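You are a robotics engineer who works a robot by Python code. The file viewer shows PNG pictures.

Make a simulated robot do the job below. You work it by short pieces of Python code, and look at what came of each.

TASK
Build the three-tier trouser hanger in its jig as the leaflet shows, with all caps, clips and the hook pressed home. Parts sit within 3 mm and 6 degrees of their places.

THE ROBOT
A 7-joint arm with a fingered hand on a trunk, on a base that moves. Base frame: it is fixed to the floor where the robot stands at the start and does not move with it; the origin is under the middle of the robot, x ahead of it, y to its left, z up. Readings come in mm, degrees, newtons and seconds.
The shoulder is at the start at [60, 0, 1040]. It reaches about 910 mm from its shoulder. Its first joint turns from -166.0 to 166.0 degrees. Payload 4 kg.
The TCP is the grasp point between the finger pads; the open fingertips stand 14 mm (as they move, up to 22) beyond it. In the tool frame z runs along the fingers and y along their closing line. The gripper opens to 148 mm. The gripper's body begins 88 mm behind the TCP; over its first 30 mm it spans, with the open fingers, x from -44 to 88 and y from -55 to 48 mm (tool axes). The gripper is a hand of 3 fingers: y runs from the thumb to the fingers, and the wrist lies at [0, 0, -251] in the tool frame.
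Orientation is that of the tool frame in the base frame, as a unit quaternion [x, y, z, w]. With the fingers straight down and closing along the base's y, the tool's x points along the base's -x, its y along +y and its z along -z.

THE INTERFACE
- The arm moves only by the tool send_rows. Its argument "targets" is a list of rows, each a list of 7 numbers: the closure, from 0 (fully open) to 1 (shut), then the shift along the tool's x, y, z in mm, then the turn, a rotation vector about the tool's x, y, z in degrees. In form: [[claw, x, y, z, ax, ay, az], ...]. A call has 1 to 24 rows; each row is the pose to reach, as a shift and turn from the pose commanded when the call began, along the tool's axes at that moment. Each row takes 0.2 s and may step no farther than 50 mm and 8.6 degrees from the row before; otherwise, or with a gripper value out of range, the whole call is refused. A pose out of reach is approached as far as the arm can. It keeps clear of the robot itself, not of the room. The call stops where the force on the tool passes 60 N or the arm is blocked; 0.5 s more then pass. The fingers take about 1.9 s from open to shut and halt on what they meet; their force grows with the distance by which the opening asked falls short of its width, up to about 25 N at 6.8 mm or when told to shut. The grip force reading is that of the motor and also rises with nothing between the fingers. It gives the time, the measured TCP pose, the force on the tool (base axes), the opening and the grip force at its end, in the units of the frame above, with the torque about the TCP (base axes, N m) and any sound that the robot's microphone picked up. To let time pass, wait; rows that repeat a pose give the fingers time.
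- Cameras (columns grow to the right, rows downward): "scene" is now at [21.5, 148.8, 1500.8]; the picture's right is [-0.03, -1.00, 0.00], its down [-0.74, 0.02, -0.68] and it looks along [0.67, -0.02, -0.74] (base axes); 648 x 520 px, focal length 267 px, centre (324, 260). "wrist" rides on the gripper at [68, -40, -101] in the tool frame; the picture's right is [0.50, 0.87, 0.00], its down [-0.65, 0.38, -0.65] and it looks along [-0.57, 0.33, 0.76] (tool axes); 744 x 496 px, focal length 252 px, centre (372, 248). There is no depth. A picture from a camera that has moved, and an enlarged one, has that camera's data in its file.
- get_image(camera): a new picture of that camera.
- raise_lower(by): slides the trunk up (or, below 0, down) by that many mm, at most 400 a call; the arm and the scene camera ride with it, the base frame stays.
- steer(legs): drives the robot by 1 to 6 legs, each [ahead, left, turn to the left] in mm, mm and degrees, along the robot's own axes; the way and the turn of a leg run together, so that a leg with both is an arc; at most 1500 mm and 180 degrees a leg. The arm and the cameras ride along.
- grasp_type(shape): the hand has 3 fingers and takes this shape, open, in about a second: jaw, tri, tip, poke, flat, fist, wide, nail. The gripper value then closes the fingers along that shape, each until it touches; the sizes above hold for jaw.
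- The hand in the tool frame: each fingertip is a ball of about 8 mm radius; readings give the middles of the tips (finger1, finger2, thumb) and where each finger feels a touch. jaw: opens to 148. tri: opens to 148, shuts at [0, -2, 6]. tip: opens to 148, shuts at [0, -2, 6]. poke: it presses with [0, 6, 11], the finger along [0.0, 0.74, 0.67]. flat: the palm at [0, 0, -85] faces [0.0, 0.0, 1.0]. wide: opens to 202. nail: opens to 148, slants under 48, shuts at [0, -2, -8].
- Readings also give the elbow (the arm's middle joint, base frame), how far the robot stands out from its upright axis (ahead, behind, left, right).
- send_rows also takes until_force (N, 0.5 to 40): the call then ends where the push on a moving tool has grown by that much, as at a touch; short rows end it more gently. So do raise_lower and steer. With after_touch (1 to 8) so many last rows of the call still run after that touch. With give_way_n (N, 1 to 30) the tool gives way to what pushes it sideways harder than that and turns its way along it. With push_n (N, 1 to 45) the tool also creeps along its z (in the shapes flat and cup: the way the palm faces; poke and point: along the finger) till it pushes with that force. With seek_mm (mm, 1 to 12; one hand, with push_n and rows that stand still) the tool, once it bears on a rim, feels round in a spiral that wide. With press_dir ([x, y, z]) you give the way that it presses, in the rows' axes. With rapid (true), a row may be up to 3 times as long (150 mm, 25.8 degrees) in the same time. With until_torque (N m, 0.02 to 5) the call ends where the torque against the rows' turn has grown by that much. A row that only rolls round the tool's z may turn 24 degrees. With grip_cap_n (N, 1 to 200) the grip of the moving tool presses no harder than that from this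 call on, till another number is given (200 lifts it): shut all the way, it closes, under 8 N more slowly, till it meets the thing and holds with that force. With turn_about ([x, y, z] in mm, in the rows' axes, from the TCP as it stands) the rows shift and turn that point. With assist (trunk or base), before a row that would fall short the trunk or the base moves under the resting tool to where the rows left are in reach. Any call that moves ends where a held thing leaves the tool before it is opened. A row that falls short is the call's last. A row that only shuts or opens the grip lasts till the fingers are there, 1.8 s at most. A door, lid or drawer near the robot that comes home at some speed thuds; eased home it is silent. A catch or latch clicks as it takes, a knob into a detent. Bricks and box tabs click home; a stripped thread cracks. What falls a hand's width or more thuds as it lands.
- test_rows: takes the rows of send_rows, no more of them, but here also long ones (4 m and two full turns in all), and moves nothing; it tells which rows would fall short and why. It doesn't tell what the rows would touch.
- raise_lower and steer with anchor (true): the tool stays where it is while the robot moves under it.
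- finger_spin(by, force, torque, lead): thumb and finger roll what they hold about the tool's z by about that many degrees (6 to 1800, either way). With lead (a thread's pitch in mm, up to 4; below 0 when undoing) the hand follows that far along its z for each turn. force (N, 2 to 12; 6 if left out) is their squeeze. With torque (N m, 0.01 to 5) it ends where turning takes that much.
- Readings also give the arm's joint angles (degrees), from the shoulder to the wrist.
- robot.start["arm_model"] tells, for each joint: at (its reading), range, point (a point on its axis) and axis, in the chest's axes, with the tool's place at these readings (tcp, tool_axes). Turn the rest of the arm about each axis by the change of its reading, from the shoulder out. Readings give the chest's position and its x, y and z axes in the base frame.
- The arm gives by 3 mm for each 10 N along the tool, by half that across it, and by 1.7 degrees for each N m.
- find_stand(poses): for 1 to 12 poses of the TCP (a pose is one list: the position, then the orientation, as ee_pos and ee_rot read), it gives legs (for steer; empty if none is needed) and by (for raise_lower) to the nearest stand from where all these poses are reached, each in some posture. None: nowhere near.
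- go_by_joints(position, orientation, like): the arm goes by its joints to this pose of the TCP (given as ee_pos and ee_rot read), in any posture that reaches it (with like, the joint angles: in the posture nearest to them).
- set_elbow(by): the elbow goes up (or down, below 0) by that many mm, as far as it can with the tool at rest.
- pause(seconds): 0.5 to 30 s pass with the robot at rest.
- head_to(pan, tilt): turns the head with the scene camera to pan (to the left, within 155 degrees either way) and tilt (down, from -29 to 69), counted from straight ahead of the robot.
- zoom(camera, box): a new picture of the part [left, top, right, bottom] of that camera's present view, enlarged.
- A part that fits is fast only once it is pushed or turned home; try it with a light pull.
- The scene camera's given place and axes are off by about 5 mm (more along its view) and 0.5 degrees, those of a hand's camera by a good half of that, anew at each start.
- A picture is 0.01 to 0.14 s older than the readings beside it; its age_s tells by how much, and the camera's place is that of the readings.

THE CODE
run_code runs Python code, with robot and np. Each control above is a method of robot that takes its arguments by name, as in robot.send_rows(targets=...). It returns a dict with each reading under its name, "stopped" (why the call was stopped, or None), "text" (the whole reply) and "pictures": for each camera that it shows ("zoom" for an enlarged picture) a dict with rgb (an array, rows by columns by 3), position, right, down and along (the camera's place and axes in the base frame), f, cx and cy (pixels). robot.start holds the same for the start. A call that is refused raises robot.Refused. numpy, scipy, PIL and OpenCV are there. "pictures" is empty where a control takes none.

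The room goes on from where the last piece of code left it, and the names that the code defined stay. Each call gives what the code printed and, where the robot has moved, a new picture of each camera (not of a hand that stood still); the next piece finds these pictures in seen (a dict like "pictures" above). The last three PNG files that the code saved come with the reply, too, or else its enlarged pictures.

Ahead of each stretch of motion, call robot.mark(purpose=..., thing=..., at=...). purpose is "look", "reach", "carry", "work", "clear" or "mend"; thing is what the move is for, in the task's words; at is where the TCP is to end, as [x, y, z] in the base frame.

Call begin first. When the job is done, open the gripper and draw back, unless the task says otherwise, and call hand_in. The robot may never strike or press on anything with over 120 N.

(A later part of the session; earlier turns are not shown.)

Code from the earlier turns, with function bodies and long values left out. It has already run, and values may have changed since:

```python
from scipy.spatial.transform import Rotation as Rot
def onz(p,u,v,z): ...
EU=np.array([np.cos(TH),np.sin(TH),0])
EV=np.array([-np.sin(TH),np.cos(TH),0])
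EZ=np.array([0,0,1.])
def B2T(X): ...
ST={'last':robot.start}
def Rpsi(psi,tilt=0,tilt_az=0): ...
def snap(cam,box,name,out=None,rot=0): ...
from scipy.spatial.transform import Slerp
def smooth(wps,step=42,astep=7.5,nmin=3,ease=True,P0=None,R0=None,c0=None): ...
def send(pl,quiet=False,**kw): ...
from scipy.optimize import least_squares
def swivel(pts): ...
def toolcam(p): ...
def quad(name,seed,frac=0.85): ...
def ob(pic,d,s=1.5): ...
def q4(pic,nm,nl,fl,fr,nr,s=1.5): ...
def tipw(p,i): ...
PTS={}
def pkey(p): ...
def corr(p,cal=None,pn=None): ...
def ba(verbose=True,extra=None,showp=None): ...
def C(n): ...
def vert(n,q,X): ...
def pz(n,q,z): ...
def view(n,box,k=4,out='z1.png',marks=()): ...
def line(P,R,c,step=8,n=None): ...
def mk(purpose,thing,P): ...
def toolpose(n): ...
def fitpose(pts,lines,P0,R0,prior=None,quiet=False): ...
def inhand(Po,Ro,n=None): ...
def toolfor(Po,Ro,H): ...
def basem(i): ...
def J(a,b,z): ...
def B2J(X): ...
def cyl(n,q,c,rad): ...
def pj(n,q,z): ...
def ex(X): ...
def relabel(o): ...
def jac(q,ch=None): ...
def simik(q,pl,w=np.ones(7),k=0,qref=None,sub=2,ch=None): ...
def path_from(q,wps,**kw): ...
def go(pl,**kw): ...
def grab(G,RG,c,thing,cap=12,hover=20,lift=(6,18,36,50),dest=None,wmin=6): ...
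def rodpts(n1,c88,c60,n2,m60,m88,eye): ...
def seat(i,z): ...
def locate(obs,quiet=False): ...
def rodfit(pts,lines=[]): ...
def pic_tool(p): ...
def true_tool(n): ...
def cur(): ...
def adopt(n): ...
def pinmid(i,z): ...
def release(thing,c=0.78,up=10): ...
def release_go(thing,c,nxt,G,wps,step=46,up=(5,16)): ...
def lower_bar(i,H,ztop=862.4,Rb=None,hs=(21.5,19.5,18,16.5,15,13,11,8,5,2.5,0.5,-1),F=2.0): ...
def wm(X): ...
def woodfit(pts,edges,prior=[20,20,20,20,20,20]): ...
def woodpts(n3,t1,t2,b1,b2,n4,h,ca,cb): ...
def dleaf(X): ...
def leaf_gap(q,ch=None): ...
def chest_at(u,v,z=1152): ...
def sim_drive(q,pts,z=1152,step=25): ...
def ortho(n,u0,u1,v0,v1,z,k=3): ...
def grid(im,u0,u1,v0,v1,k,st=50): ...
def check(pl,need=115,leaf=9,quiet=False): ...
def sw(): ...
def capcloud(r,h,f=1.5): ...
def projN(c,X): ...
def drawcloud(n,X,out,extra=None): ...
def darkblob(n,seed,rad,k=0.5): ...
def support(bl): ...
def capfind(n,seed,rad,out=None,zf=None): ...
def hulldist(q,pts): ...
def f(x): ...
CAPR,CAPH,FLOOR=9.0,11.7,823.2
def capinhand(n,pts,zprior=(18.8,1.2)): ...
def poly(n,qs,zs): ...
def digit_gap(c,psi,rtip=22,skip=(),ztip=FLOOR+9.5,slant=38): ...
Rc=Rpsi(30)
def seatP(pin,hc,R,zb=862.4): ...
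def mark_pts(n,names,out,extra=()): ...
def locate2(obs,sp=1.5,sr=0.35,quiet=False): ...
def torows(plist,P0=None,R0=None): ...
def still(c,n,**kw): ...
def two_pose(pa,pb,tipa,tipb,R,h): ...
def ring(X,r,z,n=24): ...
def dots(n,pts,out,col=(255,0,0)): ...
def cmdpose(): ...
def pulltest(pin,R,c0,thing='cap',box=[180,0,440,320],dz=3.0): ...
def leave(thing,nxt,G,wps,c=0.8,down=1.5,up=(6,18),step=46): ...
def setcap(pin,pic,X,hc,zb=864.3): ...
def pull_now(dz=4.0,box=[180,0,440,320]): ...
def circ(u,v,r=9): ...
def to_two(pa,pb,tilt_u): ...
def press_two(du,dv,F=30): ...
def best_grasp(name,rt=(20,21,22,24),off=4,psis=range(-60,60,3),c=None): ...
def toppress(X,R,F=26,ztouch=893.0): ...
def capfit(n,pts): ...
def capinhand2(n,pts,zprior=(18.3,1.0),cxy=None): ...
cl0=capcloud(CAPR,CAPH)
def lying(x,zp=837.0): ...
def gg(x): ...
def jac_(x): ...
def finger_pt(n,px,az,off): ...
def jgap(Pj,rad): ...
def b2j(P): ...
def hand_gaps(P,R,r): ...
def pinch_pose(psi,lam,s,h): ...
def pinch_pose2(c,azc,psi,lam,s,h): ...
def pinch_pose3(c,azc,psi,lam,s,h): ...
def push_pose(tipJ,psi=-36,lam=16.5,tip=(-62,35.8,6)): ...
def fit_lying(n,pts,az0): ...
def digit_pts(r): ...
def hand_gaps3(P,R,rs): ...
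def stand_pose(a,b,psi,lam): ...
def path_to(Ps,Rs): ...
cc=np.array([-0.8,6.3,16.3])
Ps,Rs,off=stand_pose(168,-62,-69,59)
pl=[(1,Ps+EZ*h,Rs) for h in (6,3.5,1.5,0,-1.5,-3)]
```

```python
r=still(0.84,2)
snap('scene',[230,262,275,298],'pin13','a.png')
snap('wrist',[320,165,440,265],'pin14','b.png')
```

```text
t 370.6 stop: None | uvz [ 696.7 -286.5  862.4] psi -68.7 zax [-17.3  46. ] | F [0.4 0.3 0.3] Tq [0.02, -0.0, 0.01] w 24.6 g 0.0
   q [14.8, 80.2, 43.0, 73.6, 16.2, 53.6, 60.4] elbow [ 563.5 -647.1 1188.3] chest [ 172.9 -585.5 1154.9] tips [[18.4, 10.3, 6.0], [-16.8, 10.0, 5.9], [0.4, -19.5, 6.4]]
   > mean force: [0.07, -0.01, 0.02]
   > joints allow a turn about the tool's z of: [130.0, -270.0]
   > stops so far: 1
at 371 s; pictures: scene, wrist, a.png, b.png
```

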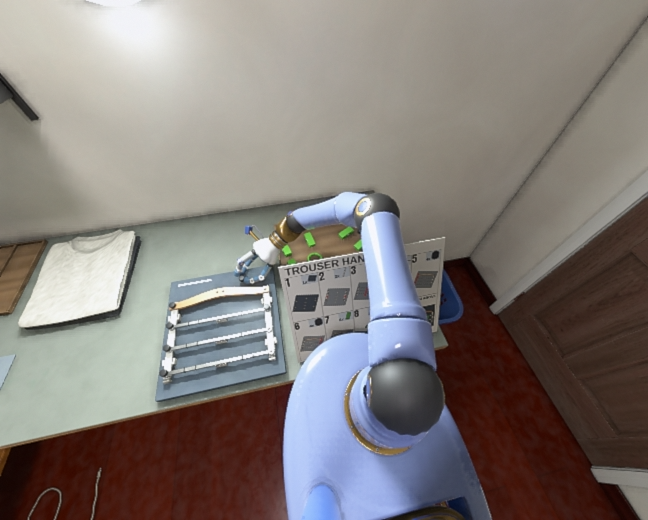

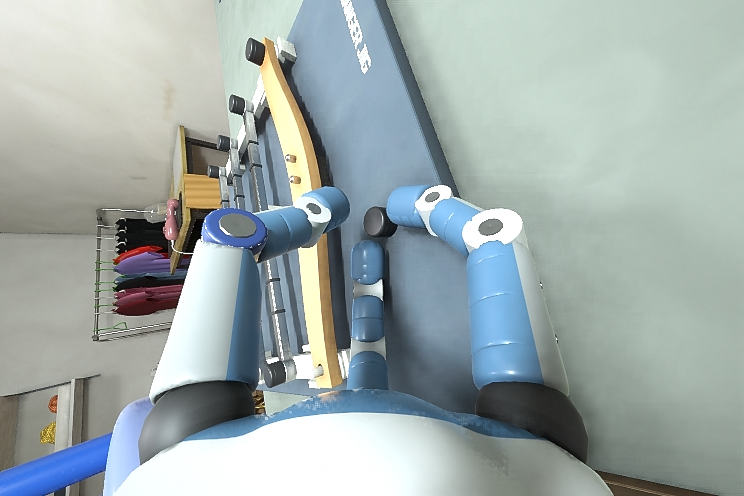

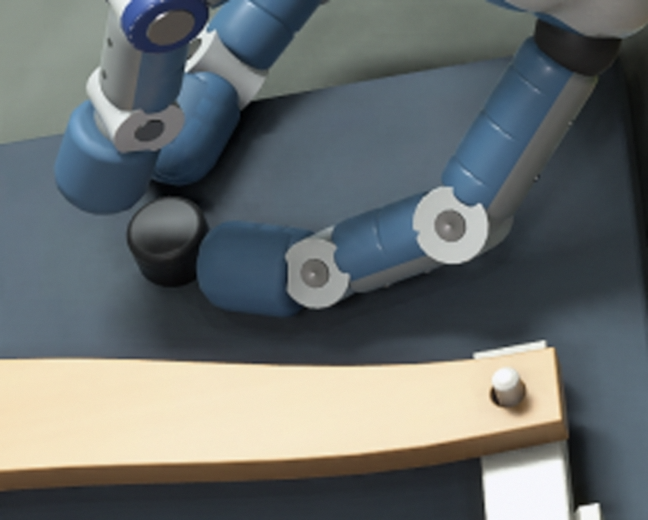

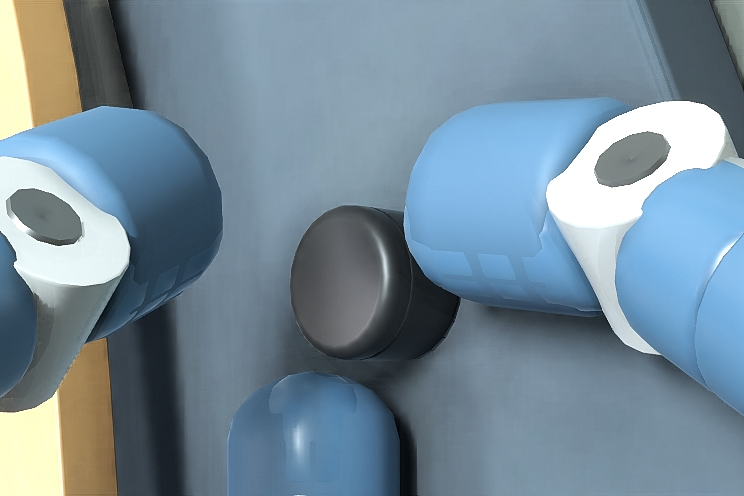

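```python
def capfit(n,pts,zf=None):
    zf=FLOOR if zf is None else zf
    pts=np.array(pts,float);cl=capcloud(CAPR,CAPH);X=onz(C(n),*pts.mean(axis=0),zf+6)
    def g(x): return hulldist(projN(C(n),cl+[x[0],x[1],zf]),pts)
    def jac_(x): return np.column_stack([(g(x+d)-g(x-d))/0.1 for d in np.eye(2)*0.05])
    t=least_squares(g,X[:2],jac=jac_);Y=np.array([t.x[0],t.x[1],zf]);print('cap',B2T(Y),t.fun);return Y
Y=capfit('pin14',[(290,290),(298,243),(325,212),(350,205),(400,211),(303,335),(340,359),(410,359),(445,335),(459,300)],837)
Ys=capfit('pin13',[(127,235),(140,205),(168,196),(195,205),(135,265),(165,286),(190,278)],837)
P,R=cur();G=Y.copy();G[2]=853.3;RG=Rpsi(10)
Sl=Slerp([0,1],Rot.from_matrix([R,RG]))
wps=[(0.83,P+EZ*14,Sl(0.04).as_matrix()),(0.8,(P+G)/2*[1,1,0]+EZ*884,Sl(0.5).as_matrix()),(0.8,G+EZ*25,RG)]
pl=smooth(wps,step=20,astep=7.5)
print([round(float(min((P_+R_@np.array([22*np.cos(np.radians(a)),22*np.sin(np.radians(a)),6]))[2] for a in (30,150,270))),0) for c_,P_,R_ in pl])
mk('reach','cap',G)
r=go(pl)
snap('wrist',[290,140,450,300],'c8c','a.png')
```

```text
cap [ 688.9 -274.6  837. ] [-0.6 -1.4 -1.1 -0.3 -0.8 -1.  -1.1 -0.1 -1.2 -1.5]
cap [ 691.5 -277.1  837. ] [ 2.8 -0.2  1.   1.  -1.  -0.3  2.5]
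[861.0, 865.0, 867.0, 868.0, 868.0, 869.0, 870.0, 870.0, 871.0, 871.0, 872.0, 872.0, 872.0, 872.0, 872.0]
rows 15 leaf gaps [ 35.  26. 151. 215. 188.] end swivel -23 end q [-17.  57.  28.  80. -30.  50.  44.] margins [147.  40. 104.  66. 134.  54. 111.] OK
t 374.2 stop: None | uvz [ 689.4 -274.9  878.2] psi 10.0 zax [-0.  -0.2] | F [ 0.4 -0.3 -0.2] Tq [-0.01, 0.02, 0.01] w 29.2 g 0.1
   q [-17.3, 57.0, 27.1, 80.0, -29.9, 50.2, 43.5] elbow [ 511.2 -480.9 1310.2] chest [ 172.9 -585.4 1155.2] tips [[18.5, 11.0, 5.5], [-19.1, 11.3, 6.2], [0.0, -22.6, 5.7]]
   > joints allow a turn about the tool's z of: [180.0, -230.0]
   > stops so far: 1
   swivel -22 leaf gaps [140.  86. 151. 215. 188.]
at 374 s; pictures: scene, wrist, a.png
```

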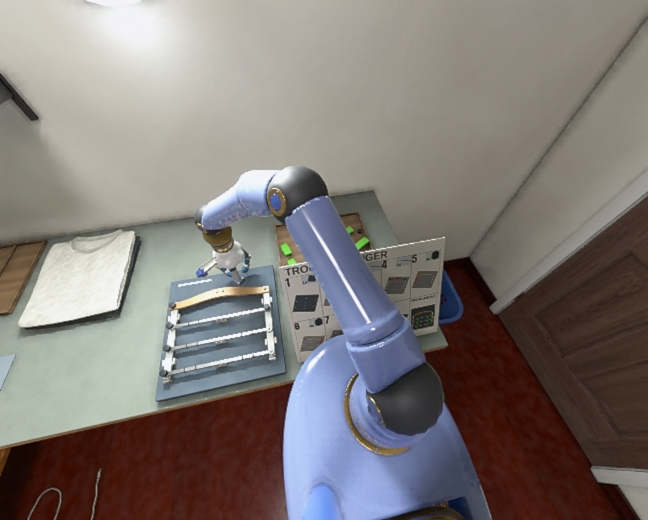

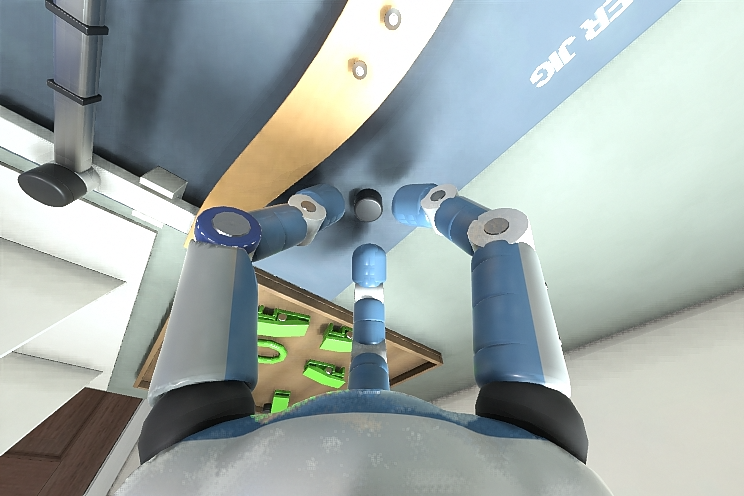

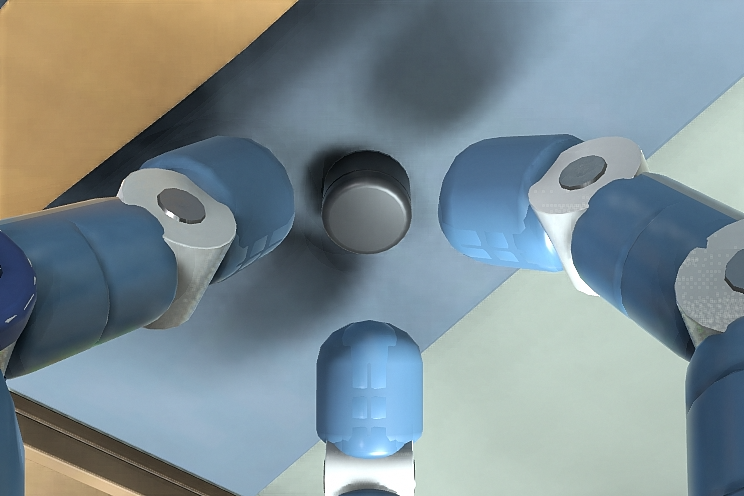

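```python
Y=capfit('c8c',[(366,150),(338,160),(395,160),(322,210),(411,210),(366,254),(335,241),(398,241)],837)
snap('wrist',[330,0,430,100],'studs_v3')
adopt('c8c');G=Y.copy();G[2]=853.3
Pt=PTS['R3'].copy();Pt[2]=882
r=grab(G,RG,0.8,'cap',cap=12,dest=Pt,lift=None)
P,R=cur();mk('carry','cap',Pt)
hc=np.array([0,0,P[2]-837]);Pt=seatP('R3',hc,Rc,864.3)
r=go(smooth([(1,P+EZ*20,R),(1,P+EZ*46-EU*12-EV*14,Rpsi(16)),(1,Pt+EZ*24+EU*12+EV*14,Rpsi(27)),(1,Pt+EZ*19,Rc)],step=30))
snap('wrist',[320,160,420,240],'R3b');mark_pts('R3b',['R3'],'a.png',extra=[PTS['R3']-EZ*6.6])
```

```text
cap [ 690.9 -278.2  837. ] [0.2 0.5 0.7 0.8 0.6 0.  0.9 1.1]
t 376.1 stop: stopped in row 4: the force on the tool changed by as much as was asked; the commanded pose now lies on the row's line, as far along as the tool got | uvz [ 691.  -277.2  854.9] psi 9.9 zax [-0.1 -0.1] | F [-0.1  0.8 -0.1] Tq [-0.04, -0.02, -0.01] w 29.5 g 0.0
   q [-17.5, 59.5, 26.0, 79.4, -30.5, 48.2, 43.3] elbow [ 519.5 -476.7 1299.1] chest [ 172.8 -585.4 1155.2] tips [[18.5, 11.0, 5.5], [-19.2, 12.4, 6.5], [0.0, -22.6, 5.7]]
   > joints allow a turn about the tool's z of: [180.0, -230.0]
   > stops so far: 1
   > stopped in row 4: the force on the tool changed by as much as was asked; the commanded pose now lies on the row's line, as far along as the tool got
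t 378.1 stop: None | uvz [ 691.  -277.2  856.4] psi 9.9 zax [-0.1 -0.1] | F [-0.3 -0.1  0. ] Tq [-0.02, 0.0, -0.02] w 15.1 g 12.2
   q [-17.5, 59.4, 26.0, 79.3, -30.5, 48.3, 43.3] elbow [ 518.4 -475.6 1297.4] chest [ 172.8 -585.4 1155.3] tips [[13.0, 6.6, 5.1], [-12.7, 7.5, 5.0], [-0.9, -13.1, 4.6]]
   > touch: [[7.7, 6.3, 6.3], [-8.1, 5.9, 5.2], [0.4, -9.0, 4.8]]
   > joints allow a turn about the tool's z of: [180.0, -230.0]
   > stops so far: 1
rows 7 leaf gaps [135.  63.  50.  84.  82.] end swivel -21 end q [ -5.  43.  32. 106. -34.  41.  28.] margins [147.  60. 115.  41. 130.  64. 129.] OK
t 380.0 stop: None | uvz [ 625.2 -356.1  901.9] psi 29.9 zax [-0.1 -0.1] | F [ 0.2  0.4 -0.3] Tq [0.02, 0.03, -0.01] w 14.9 g 11.9
   q [-6.1, 43.0, 31.1, 106.3, -33.3, 40.1, 27.1] elbow [ 480.4 -536.  1378.2] chest [ 172.8 -585.5 1155.3] tips [[13.0, 9.1, 5.2], [-12.5, 8.0, 4.9], [-0.8, -11.8, 4.8]]
   > touch: [[8.1, 6.0, 5.7], [-7.2, 6.1, 4.7], [1.0, -6.4, 5.0]]
   > joints allow a turn about the tool's z of: [220.0, -220.0]
   > stops so far: 1
   swivel -21 leaf gaps [190.  63.  49.  84.  82.]
R3b R3 386.4 263.8
R3b [ 624.2 -354.9  862.4] 386.2 229.8
at 380 s; pictures: scene, wrist, a.png
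```

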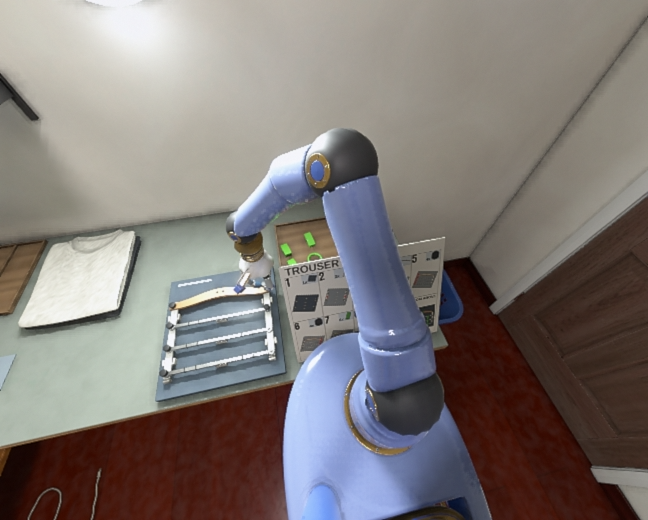

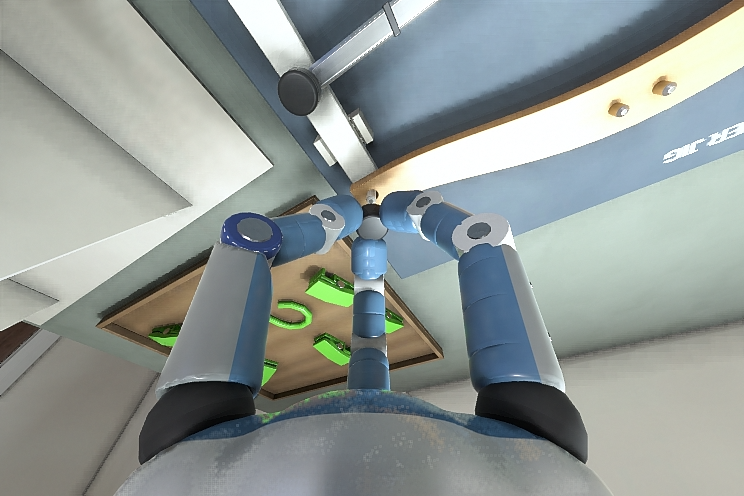

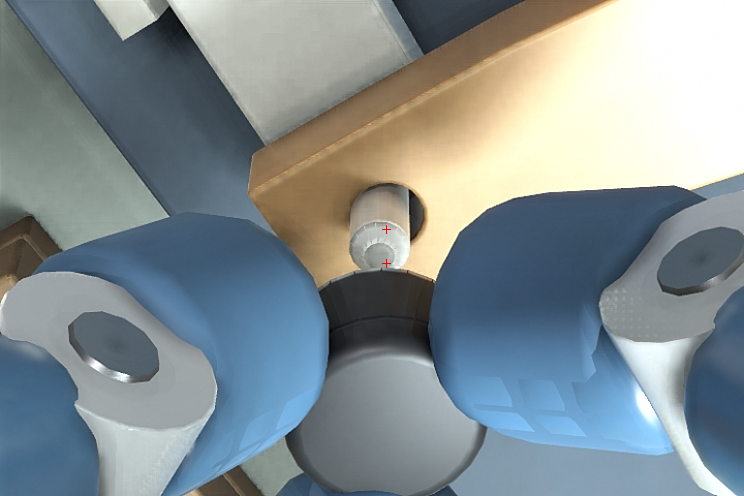

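```python
hc,Qc=capinhand2('R3b',[(320,289),(345,275),(378,268),(410,271),(433,281),(286,437),(300,470),(486,428),(478,458),(455,485)],zprior=(18.3,1))
a=pj('R3b',(380,256),869);print(a);X=J(a[0],a[1],869.)
r=setcap('R3','R3b',X,hc,zb=864.7)
snap('wrist',[320,160,420,240],'R3e','a.png')
```

```text
tips centre [0.5 2.3] bottom centre [0.53, 2.1, 18.07] lean [0.  0.4] res [-0.2 -0.6 -0.8 -0.4  1.   1.7 -0.9  1.7 -0.7 -1.1 -0.1 -0.3 -0.2  0.
  0.1]
[  97.5 -139.2  869. ]
from [ 623.6 -357.2  901.1] to [ 621.6 -356.6  882.8]
t 381.7 stop: stopped in row 6: the force on the tool changed by as much as was asked; the commanded pose now lies on the row's line, as far along as the tool got | uvz [ 623.6 -355.   889.5] psi 29.9 zax [-0.2 -0. ] | F [-0.9  1.6  0.4] Tq [-0.0, 0.07, -0.02] w 13.5 g 12.2
   q [-7.2, 44.4, 29.9, 106.5, -34.1, 38.4, 27.9] elbow [ 487.9 -536.  1374.6] chest [ 172.7 -585.4 1155.2] tips [[12.3, 7.0, 5.3], [-8.5, 6.9, 3.6], [0.2, -8.7, 3.9]]
   > touch: [[9.9, 6.7, 13.0], [-4.3, 5.2, 6.1], [0.9, -4.5, 4.5]]
   > joints allow a turn about the tool's z of: [220.0, -220.0]
   > stops so far: 1
   > stopped in row 6: the force on the tool changed by as much as was asked; the commanded pose now lies on the row's line, as far along as the tool got
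at 382 s; pictures: scene, wrist, a.png
```

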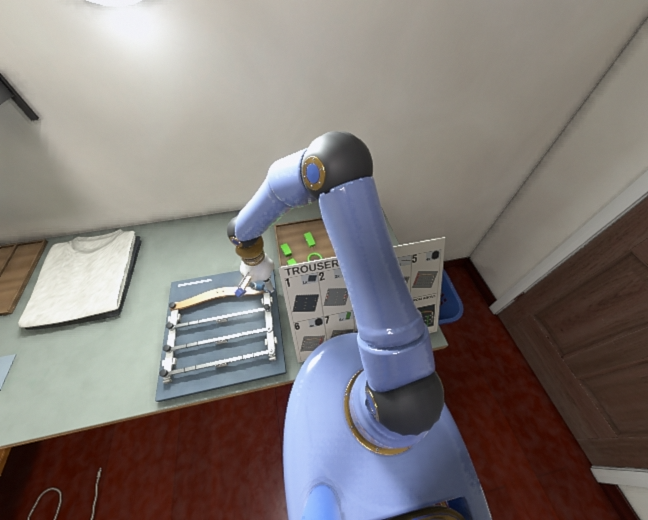

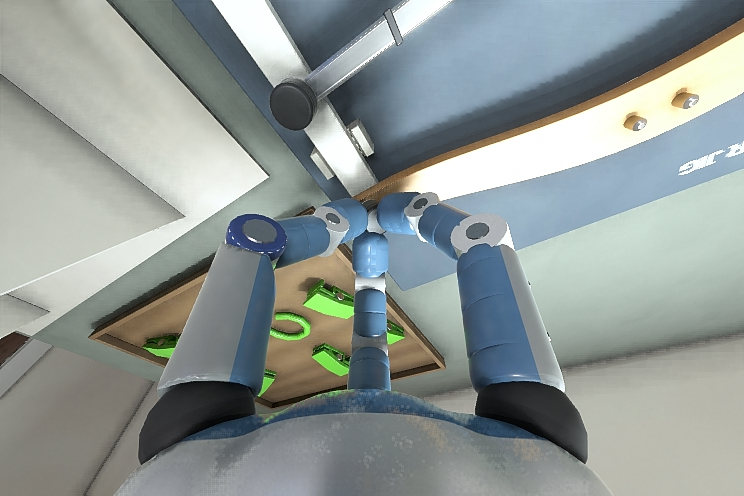

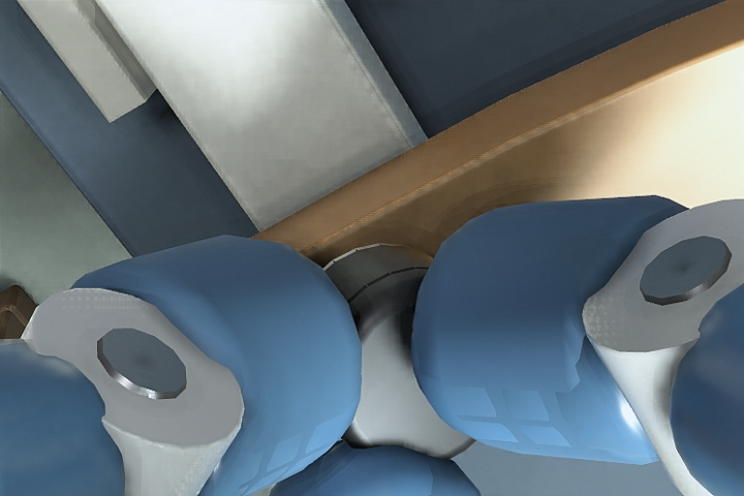

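```python
snap('wrist',[345,185,400,245],'R3f','a.png')
snap('scene',[250,275,280,299],'R3g','b.png')
P,R=true_tool('R3e');print(B2T(P),B2T(cur()[0]))
snap('wrist',[260,70,390,190],'R3h');dots('R3h',ring(J(33.0,-139.2,0),9,862.6)+ring(J(33.0,-139.2,0),7.5,874.3)+[PTS[k] for k in PTS if k.startswith('df')],'c.png')
```

```text
[ 621.9 -355.1  888.9] [ 622.7 -355.1  889.2]
at 382 s; pictures: a.png, b.png, c.png
```

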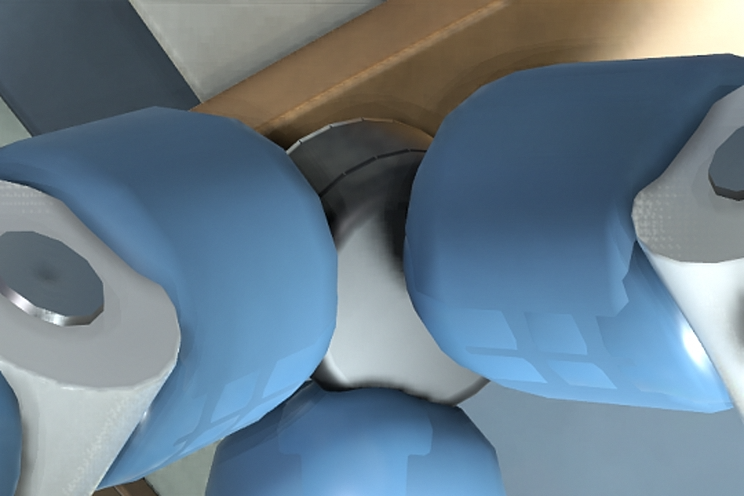

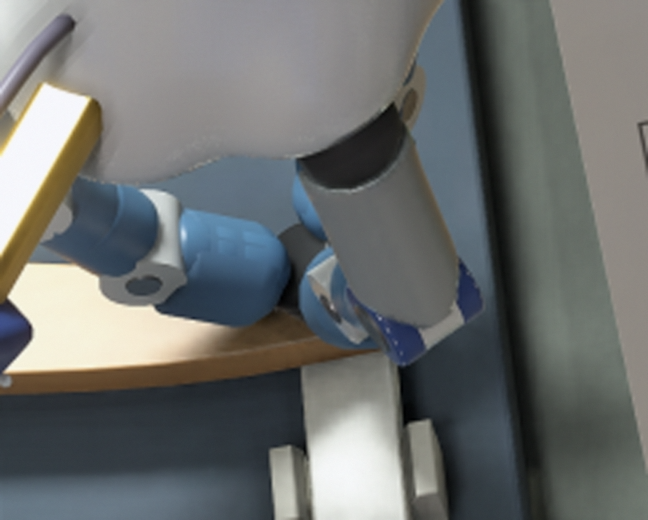

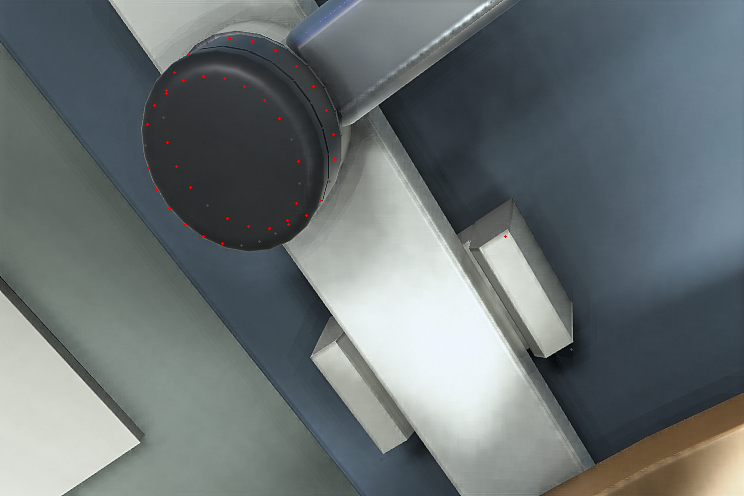

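```python
def circdist(n,Cc,ax,rad,pts):
    e1=np.cross(ax,[1,0,0]);e1/=np.linalg.norm(e1);e2=np.cross(ax,e1);t=np.linspace(0,2*np.pi,720)
    Q=projN(C(n),Cc+rad*(np.outer(np.cos(t),e1)+np.outer(np.sin(t),e2)))
    return np.array([np.linalg.norm(Q-p,axis=1).min() for p in np.array(pts,float)])
def cap_pose(n,bot,seam,outl,X0,hs=7.0):
    def g(x):
        B=J(*x[:3]);Q=Rot.from_rotvec(np.radians(-x[4]*EU+x[3]*EV)).as_matrix();ax=Q[:,2]
        return np.r_[circdist(n,B,ax,9,bot),circdist(n,B+ax*hs,ax,9,seam),hulldist(projN(C(n),B+cl0@Q.T),np.array(outl,float))]
    best=None
    for l0 in ([0,0],[10,10],[0,20],[-10,15]):
        t=least_squares(g,list(X0)+l0,diff_step=None,x_scale=[1,1,1,4,4],jac=lambda x:np.column_stack([(g(x+d)-g(x-d))/0.2 for d in np.eye(5)*0.1]))
        if best is None or t.cost<best.cost: best=t
    print('bottom centre',best.x[:3],'top leans to +a,+b by',best.x[3:],'res',best.fun);return best.x
xp=cap_pose('R3f',[(286,152),(305,136),(335,123),(365,118),(400,122),(433,137)],[(318,196),(335,177),(370,159),(400,152),(425,151)],[(312,378),(490,380),(470,398)],[98,-138,868])
xq=cap_pose('R3b',[(320,289),(345,275),(378,268),(410,271),(433,281)],[(330,328),(355,319),(380,316),(405,317),(428,322)],[(286,437),(300,470),(486,428),(478,458),(455,485)],[99,-139,883])
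P,R=true_tool('R3f');print([B2J(P+R@np.array(t)) for t in [[9.9,6.7,13.0],[-4.3,5.2,6.1],[0.9,-4.5,4.5]]])
```

```text
bottom centre [  98.4 -139.1  866. ] top leans to +a,+b by [ 3.2 25.9] res [ 0.4  1.5  0.5  0.6  1.1  0.3  1.1  1.9  0.3  1.   0.9  1.6  0.5 -1.4]
bottom centre [  99.6 -139.8  882.8] top leans to +a,+b by [ 1.4 -1.8] res [ 0.4  1.1  1.4  0.7  1.7  0.4  0.3  0.7  0.1  1.   2.6 -1.5  2.3 -0.9
 -1.7]
[array([  97.3, -127.4,  875.9]), array([ 102.9, -140.5,  882.8]), array([  91.9, -140.7,  884.4])]
at 382 s; pictures: none, as the robot has not moved
```

```python
r=still(0.8,2)
snap('wrist',[335,175,410,250],'R3i','a.png')
snap('scene',[250,275,280,299],'R3j','b.png')
```

```text
t 383.3 stop: None | uvz [ 623.1 -355.2  888.9] psi 29.9 zax [-0.1 -0.1] | F [-0.1  0.2 -0.7] Tq [0.03, -0.01, -0.01] w 29.8 g 0.1
   q [-7.2, 44.3, 29.9, 106.5, -34.1, 38.6, 27.9] elbow [ 485.9 -535.9 1373.6] chest [ 172.8 -585.5 1155.3] tips [[18.8, 10.9, 6.0], [-18.4, 11.5, 5.7], [-0.1, -22.8, 5.8]]
   > mean force: [-0.36, 0.46, 0.1]
   > joints allow a turn about the tool's z of: [220.0, -220.0]
   > stops so far: 1
at 383 s; pictures: scene, wrist, a.png, b.png
```

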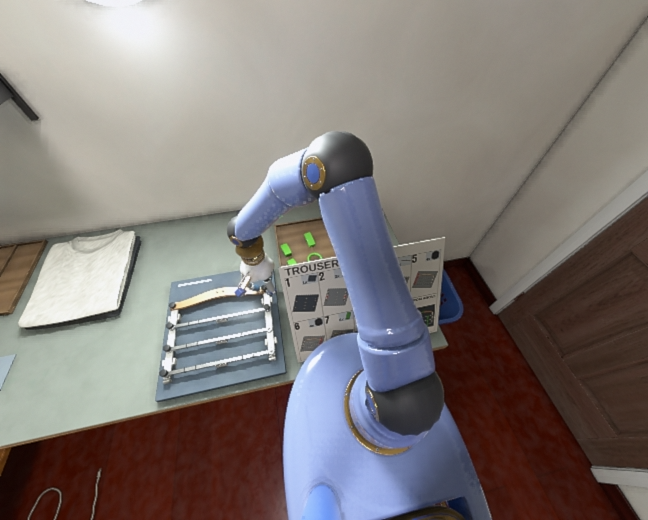

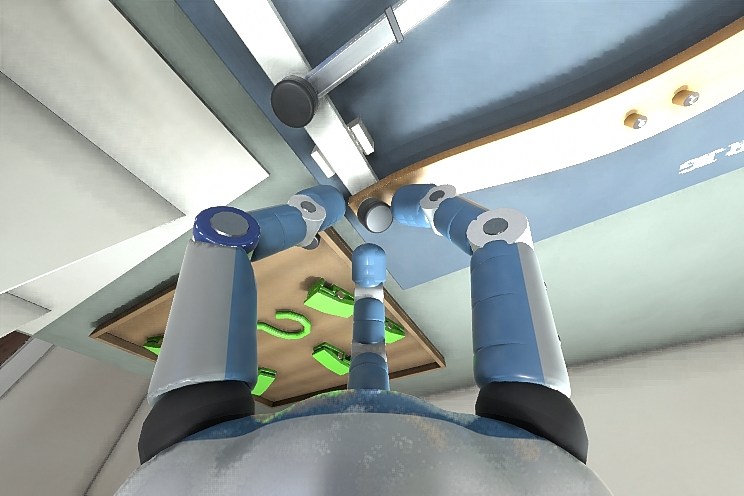

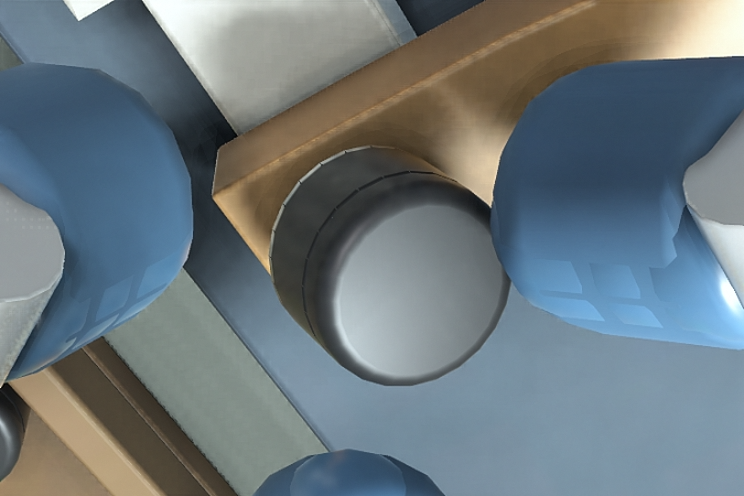

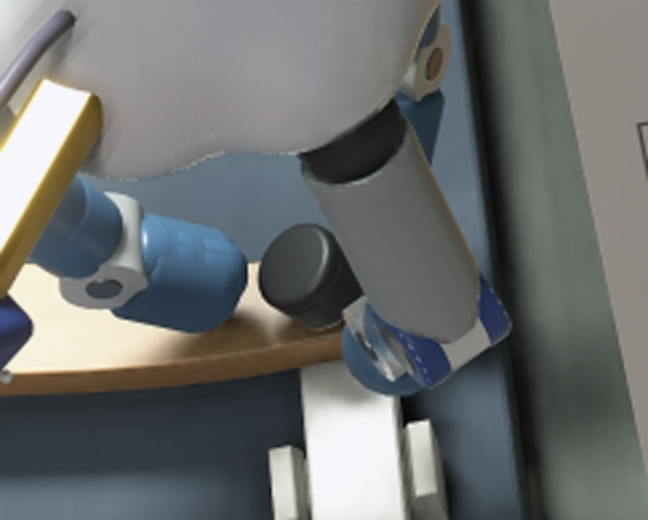

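```python
P,R=cur();T=P.copy();T[2]=879.6;T=T+EU*0.8
mk('mend','cap',T-EV*6.5)
r=send([(0.8,T+EZ*5+EV*0.5,R),(0.8,T+EZ*2+EV*0.5,R),(0.8,T,R),(0.8,T-EV*2.5,R),(0.8,T-EV*4.7,R),(0.8,T-EV*6.5,R)],until_force=1.8)
snap('wrist',[335,175,410,250],'R3i','a.png')
snap('scene',[250,275,280,299],'R3j','b.png')
```

```text
t 385.0 stop: None | uvz [ 623.1 -360.7  879.5] psi 29.9 zax [-0.2 -0. ] | F [-0.8  1.4  0.7] Tq [0.06, -0.01, 0.03] w 30.6 g 0.0
   q [-6.9, 45.1, 29.0, 107.0, -34.8, 37.1, 27.8] elbow [ 488.2 -538.4 1372.3] chest [ 172.7 -585.5 1155.3] tips [[20.4, 12.5, 6.2], [-18.4, 11.5, 5.7], [-0.1, -22.8, 5.8]]
   > touch: [[17.3, 10.9, 12.6], -, -]
   > joints allow a turn about the tool's z of: [220.0, -220.0]
   > stops so far: 1
at 385 s; pictures: scene, wrist, a.png, b.png
```

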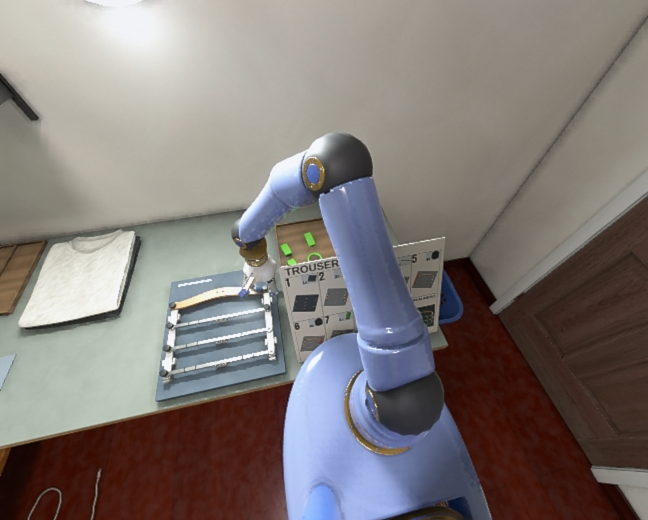

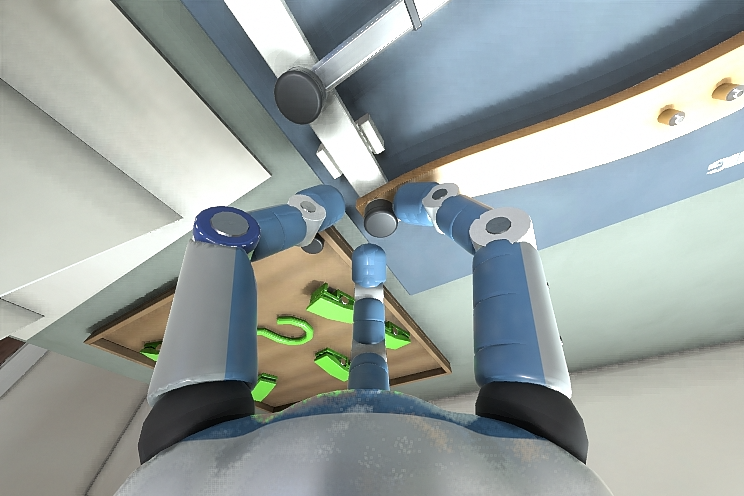

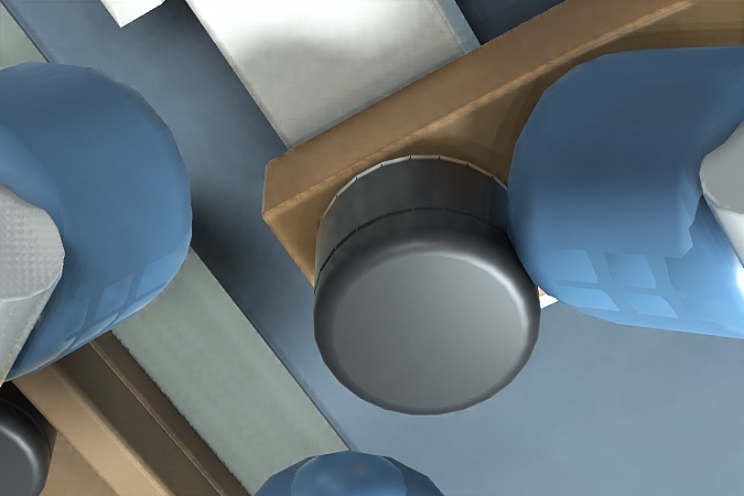

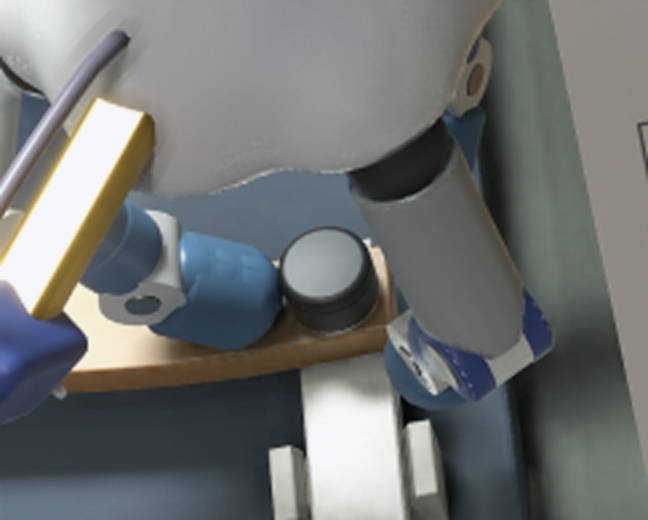

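```python
def to_two2(pa,pb,tilt_u,tilt_v=3.6,back=np.zeros(3)):
    """fingers already open: rise and stand thumb over pa, finger 2 over pb"""
    P,R=cur();t=np.hypot(tilt_u,tilt_v);R2=Rpsi(30.55,t,np.degrees(np.arctan2(tilt_v,tilt_u)))
    T=two_pose(pa,pb,[0.3,-38,6],[-32,18.5,5.7],R2,878.7+8.7);mk('work','cap',T)
    Q=P+back;Q2=Q.copy();Q2[2]=902
    pl=([(0.8,Q+EZ*1,R)] if np.any(back) else [])+[(0.78,Q+EZ*9,R),(0.72,Q2,R)]+smooth([(0.6,T+EZ*8,R2)],step=20,P0=Q2,R0=R,c0=0.72,ease=False)
    assert check(pl)
    r=send(pl,grip_cap_n=200)
    snap('wrist',[280,140,400,220],'tp1');snap('wrist',[325,220,415,280],'tp2')
    dots('tp1',ring(PTS[pa],9,862.8)+ring(PTS[pa],7.5,874.5),'a.png');dots('tp2',ring(PTS[pb],9,862.8)+ring(PTS[pb],7.5,874.5),'b.png')
    P,R=true_tool('tp1');tips=np.array(ST['last']['fingertips']);print([B2J(P+R@t) for t in tips],B2T(P),B2T(cur()[0]),B2T(T))
PTS['R3']=J(98.0,-139.2,869.);PTS['R2']=J(32.8,-139.2,869.)
to_two2('R2','R3',-0.5,back=EV*5.5)
```

```text
rows 6 leaf gaps [182.  49.  31.  83.  64.] end swivel -21 end q [ -6.  41.  33. 112. -32.  35.  29.] margins [157.  73. 114.  35. 129.  75. 143.] OK
t 386.9 stop: None | uvz [ 591.3 -336.2  903.4] psi 30.6 zax [-0.5  3.4] | F [-0.2 -0.1  0. ] Tq [0.01, 0.03, 0.01] w 59.0 g 0.0
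   q [-6.6, 40.6, 32.5, 112.0, -31.4, 34.8, 28.3] elbow [ 472.4 -535.6 1393.9] chest [ 172.8 -585.4 1155.3] tips [[32.2, 18.6, 5.7], [-33.3, 19.0, 6.9], [-0.4, -37.9, 5.6]]
   > joints allow a turn about the tool's z of: [220.0, -230.0]
   > stops so far: 1
[array([ 65.4, -84.3, 900.1]), array([  98.5, -140.6,  895.3]), array([  32.8, -140.7,  897.2])] [ 590.9 -337.9  903.6] [ 591.1 -337.1  903.5] [ 591.4 -337.2  894.4]
at 387 s; pictures: scene, wrist, a.png, b.png
```

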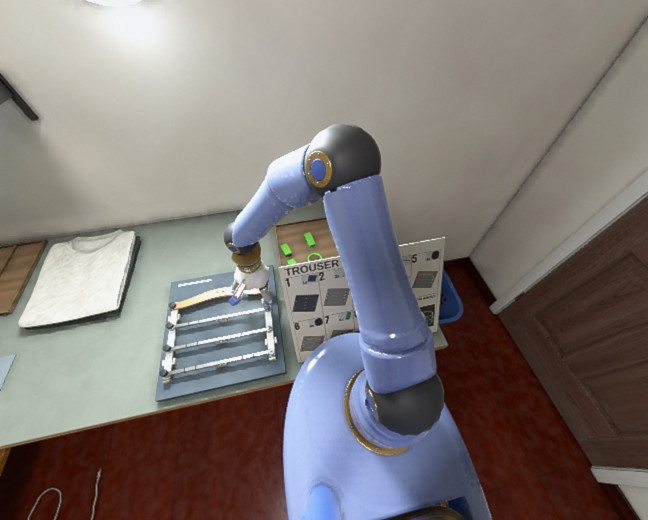

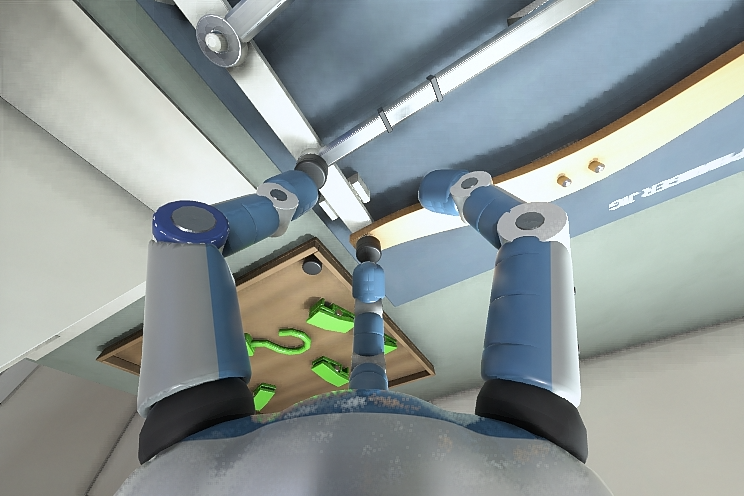

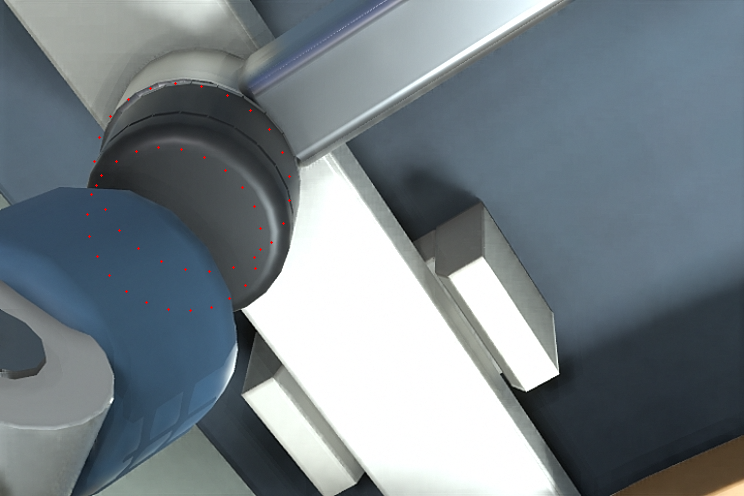

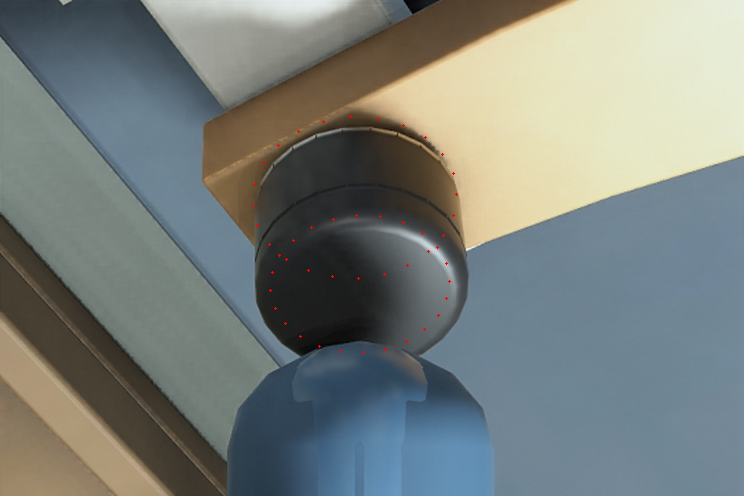

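```python
def press_two(du,dv,F=30,hs=(3,6,8.5,10.5,12.5,14.5),n=5):
    P,R=cur();T=P+EU*du+EV*dv
    r=send([(0.6,T-EZ*h,R) for h in hs],until_force=4)
    if not r['stopped'] and r['ft_force'][2]<2: return r
    P,R=cur();pd=[float(a) for a in R.T@(-EZ)]
    r=still(0.6,n,push_n=F,press_dir=pd);return r
r=press_two(-0.2,2.0)
snap('wrist',[190,0,440,320],'tp4','a.png')
```

```text
t 388.4 stop: stopped in row 5: the force on the tool changed by as much as was asked; the commanded pose now lies on the row's line, as far along as the tool got | uvz [ 591.  -334.8  895.1] psi 30.6 zax [-0.4  3.3] | F [-1.1 -0.2  1.6] Tq [-0.01, -0.01, -0.03] w 59.2 g 0.1
   q [-7.6, 41.5, 31.6, 111.8, -32.0, 33.9, 28.9] elbow [ 474.7 -531.4 1386.6] chest [ 172.7 -585.5 1155.2] tips [[32.2, 18.6, 5.7], [-32.1, 18.8, 5.8], [-0.4, -37.9, 5.6]]
   > touch: [-, [-35.4, 15.4, 15.0], -]
   > joints allow a turn about the tool's z of: [220.0, -230.0]
   > stops so far: 1
   > stopped in row 5: the force on the tool changed by as much as was asked; the commanded pose now lies on the row's line, as far along as the tool got
t 390.0 stop: None | uvz [ 590.1 -335.5  892.4] psi 30.6 zax [-0.5  2.5] | F [-1.3  0.1 32.1] Tq [-0.71, 0.12, -0.01] w 58.7 g 0.0
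   q [-8.8, 42.2, 30.7, 111.1, -32.4, 34.6, 29.6] elbow [ 476.8 -527.8 1387.6] chest [ 171.3 -586.  1156.4] tips [[32.2, 18.6, 5.7], [-32.4, 19.2, 5.1], [-0.1, -37.4, 5.6]]
   > mean force: [-0.62, -0.42, 21.97]
   > touch: [-, [-33.2, 15.0, 14.2], [-5.4, -40.1, 13.3]]
   > joints allow a turn about the tool's z of: [220.0, -230.0]
   > heard: snap
   > stops so far: 1
at 390 s; pictures: scene, wrist, a.png
```

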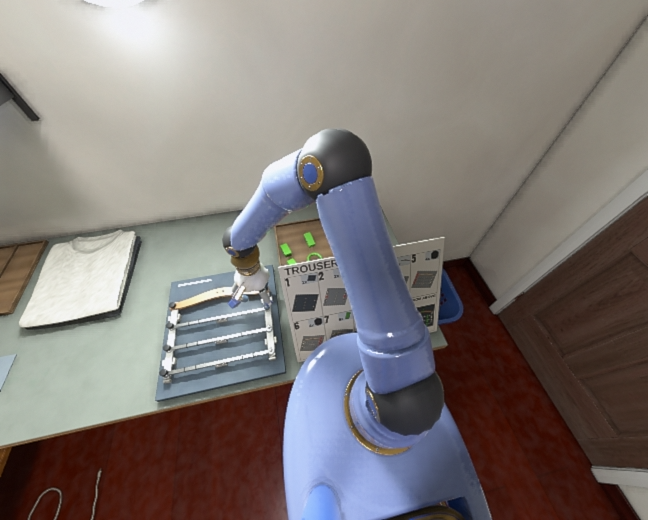

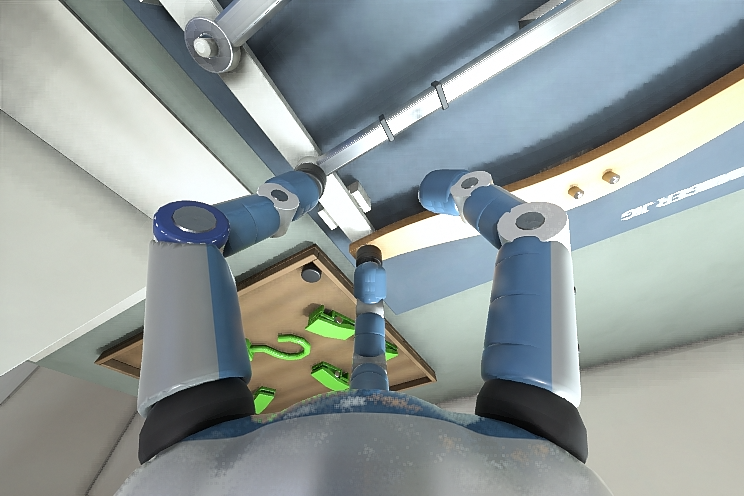

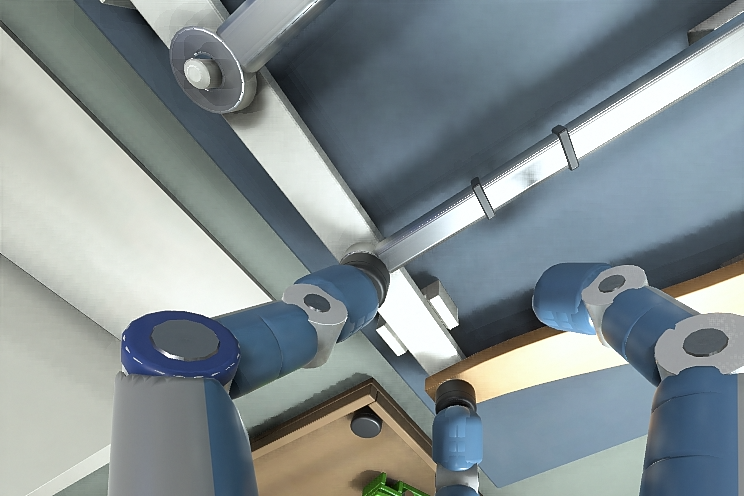

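```python
ZP=879.0
r=pulltest('R3',Rc,0.6,box=[230,50,480,290],dz=4)
```

```text
t 393.2 stop: stopped in row 3: the force on the tool changed by as much as was asked; the commanded pose now lies on the row's line, as far along as the tool got | uvz [ 624.2 -354.5  880.6] psi 30.0 zax [-0.1  0.1] | F [-0.6 -0.3  0. ] Tq [0.02, 0.01, 0.03] w 31.6 g 0.1
   q [-8.7, 45.1, 27.9, 106.2, -33.4, 37.0, 27.1] elbow [ 487.1 -525.6 1370.8] chest [ 173.2 -584.9 1155.5] tips [[21.4, 12.5, 5.8], [-21.0, 12.7, 6.0], [-0.2, -24.1, 6.7]]
   > joints allow a turn about the tool's z of: [220.0, -220.0]
   > stops so far: 1
   > stopped in row 3: the force on the tool changed by as much as was asked; the commanded pose now lies on the row's line, as far along as the tool got
at 393 s; pictures: scene, wrist
```

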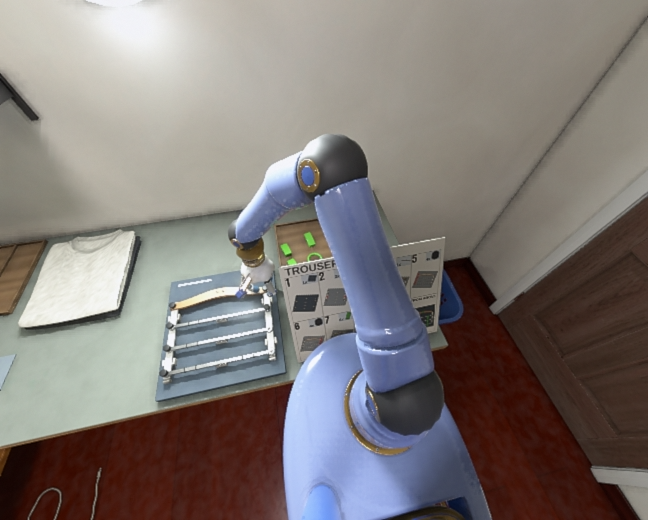

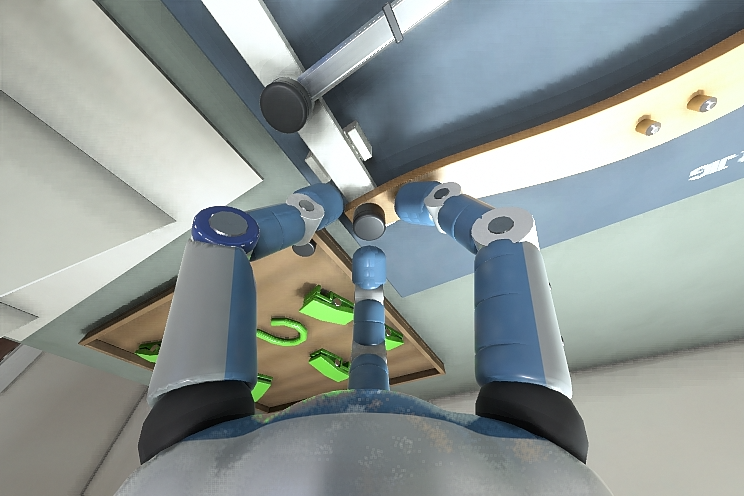

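```python
def grip_pull(box,dz=4,cap=8):
    r=still(1,2,grip_cap_n=cap)
    snap('wrist',box,'pl0','a.png');P,R=cur()
    r=send([(1,P+EZ*dz/2,R)]+[(1,P+EZ*dz,R)]*3)
    snap('wrist',box,'pl1','b.png');return r
r=grip_pull([230,50,480,290])
```

```text
t 394.8 stop: None | uvz [ 623.5 -354.7  879.9] psi 30.3 zax [ 0.1 -0.1] | F [-0.1  0.1  0. ] Tq [-0.01, 0.0, 0.06] w 12.4 g 6.0
   q [-8.6, 45.0, 28.0, 106.2, -33.4, 37.1, 27.1] elbow [ 487.2 -528.5 1370. ] chest [ 173.  -585.  1155.5] tips [[14.9, 6.9, 6.3], [-12.3, 6.2, 6.4], [-0.2, -13.1, 6.3]]
   > mean force: [-0.36, -0.47, 0.19]
   > touch: [[9.3, 4.8, 5.8], [-7.2, 4.7, 6.2], [1.8, -7.5, 6.0]]
   > joints allow a turn about the tool's z of: [220.0, -220.0]
   > stops so far: 1
t 396.0 stop: None | uvz [ 623.  -354.1  883.6] psi 30.3 zax [ 0.1 -0.1] | F [-0.8  0.3 -1. ] Tq [-0.04, 0.01, 0.0] w 12.3 g 5.5
   q [-8.5, 44.5, 28.2, 106.3, -33.1, 37.4, 27.0] elbow [ 486.7 -529.4 1374.3] chest [ 173.  -585.  1155.6] tips [[13.5, 8.0, 4.1], [-12.3, 6.2, 6.4], [-0.2, -13.1, 6.3]]
   > mean force: [-1.18, -0.5, -1.49]
   > touch: [[9.1, 5.4, 6.4], [-7.3, 4.9, 6.6], [1.2, -8.2, 6.5]]
   > joints allow a turn about the tool's z of: [220.0, -220.0]
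   > stops so far: 1
at 396 s; pictures: scene, wrist, a.png, b.png
```

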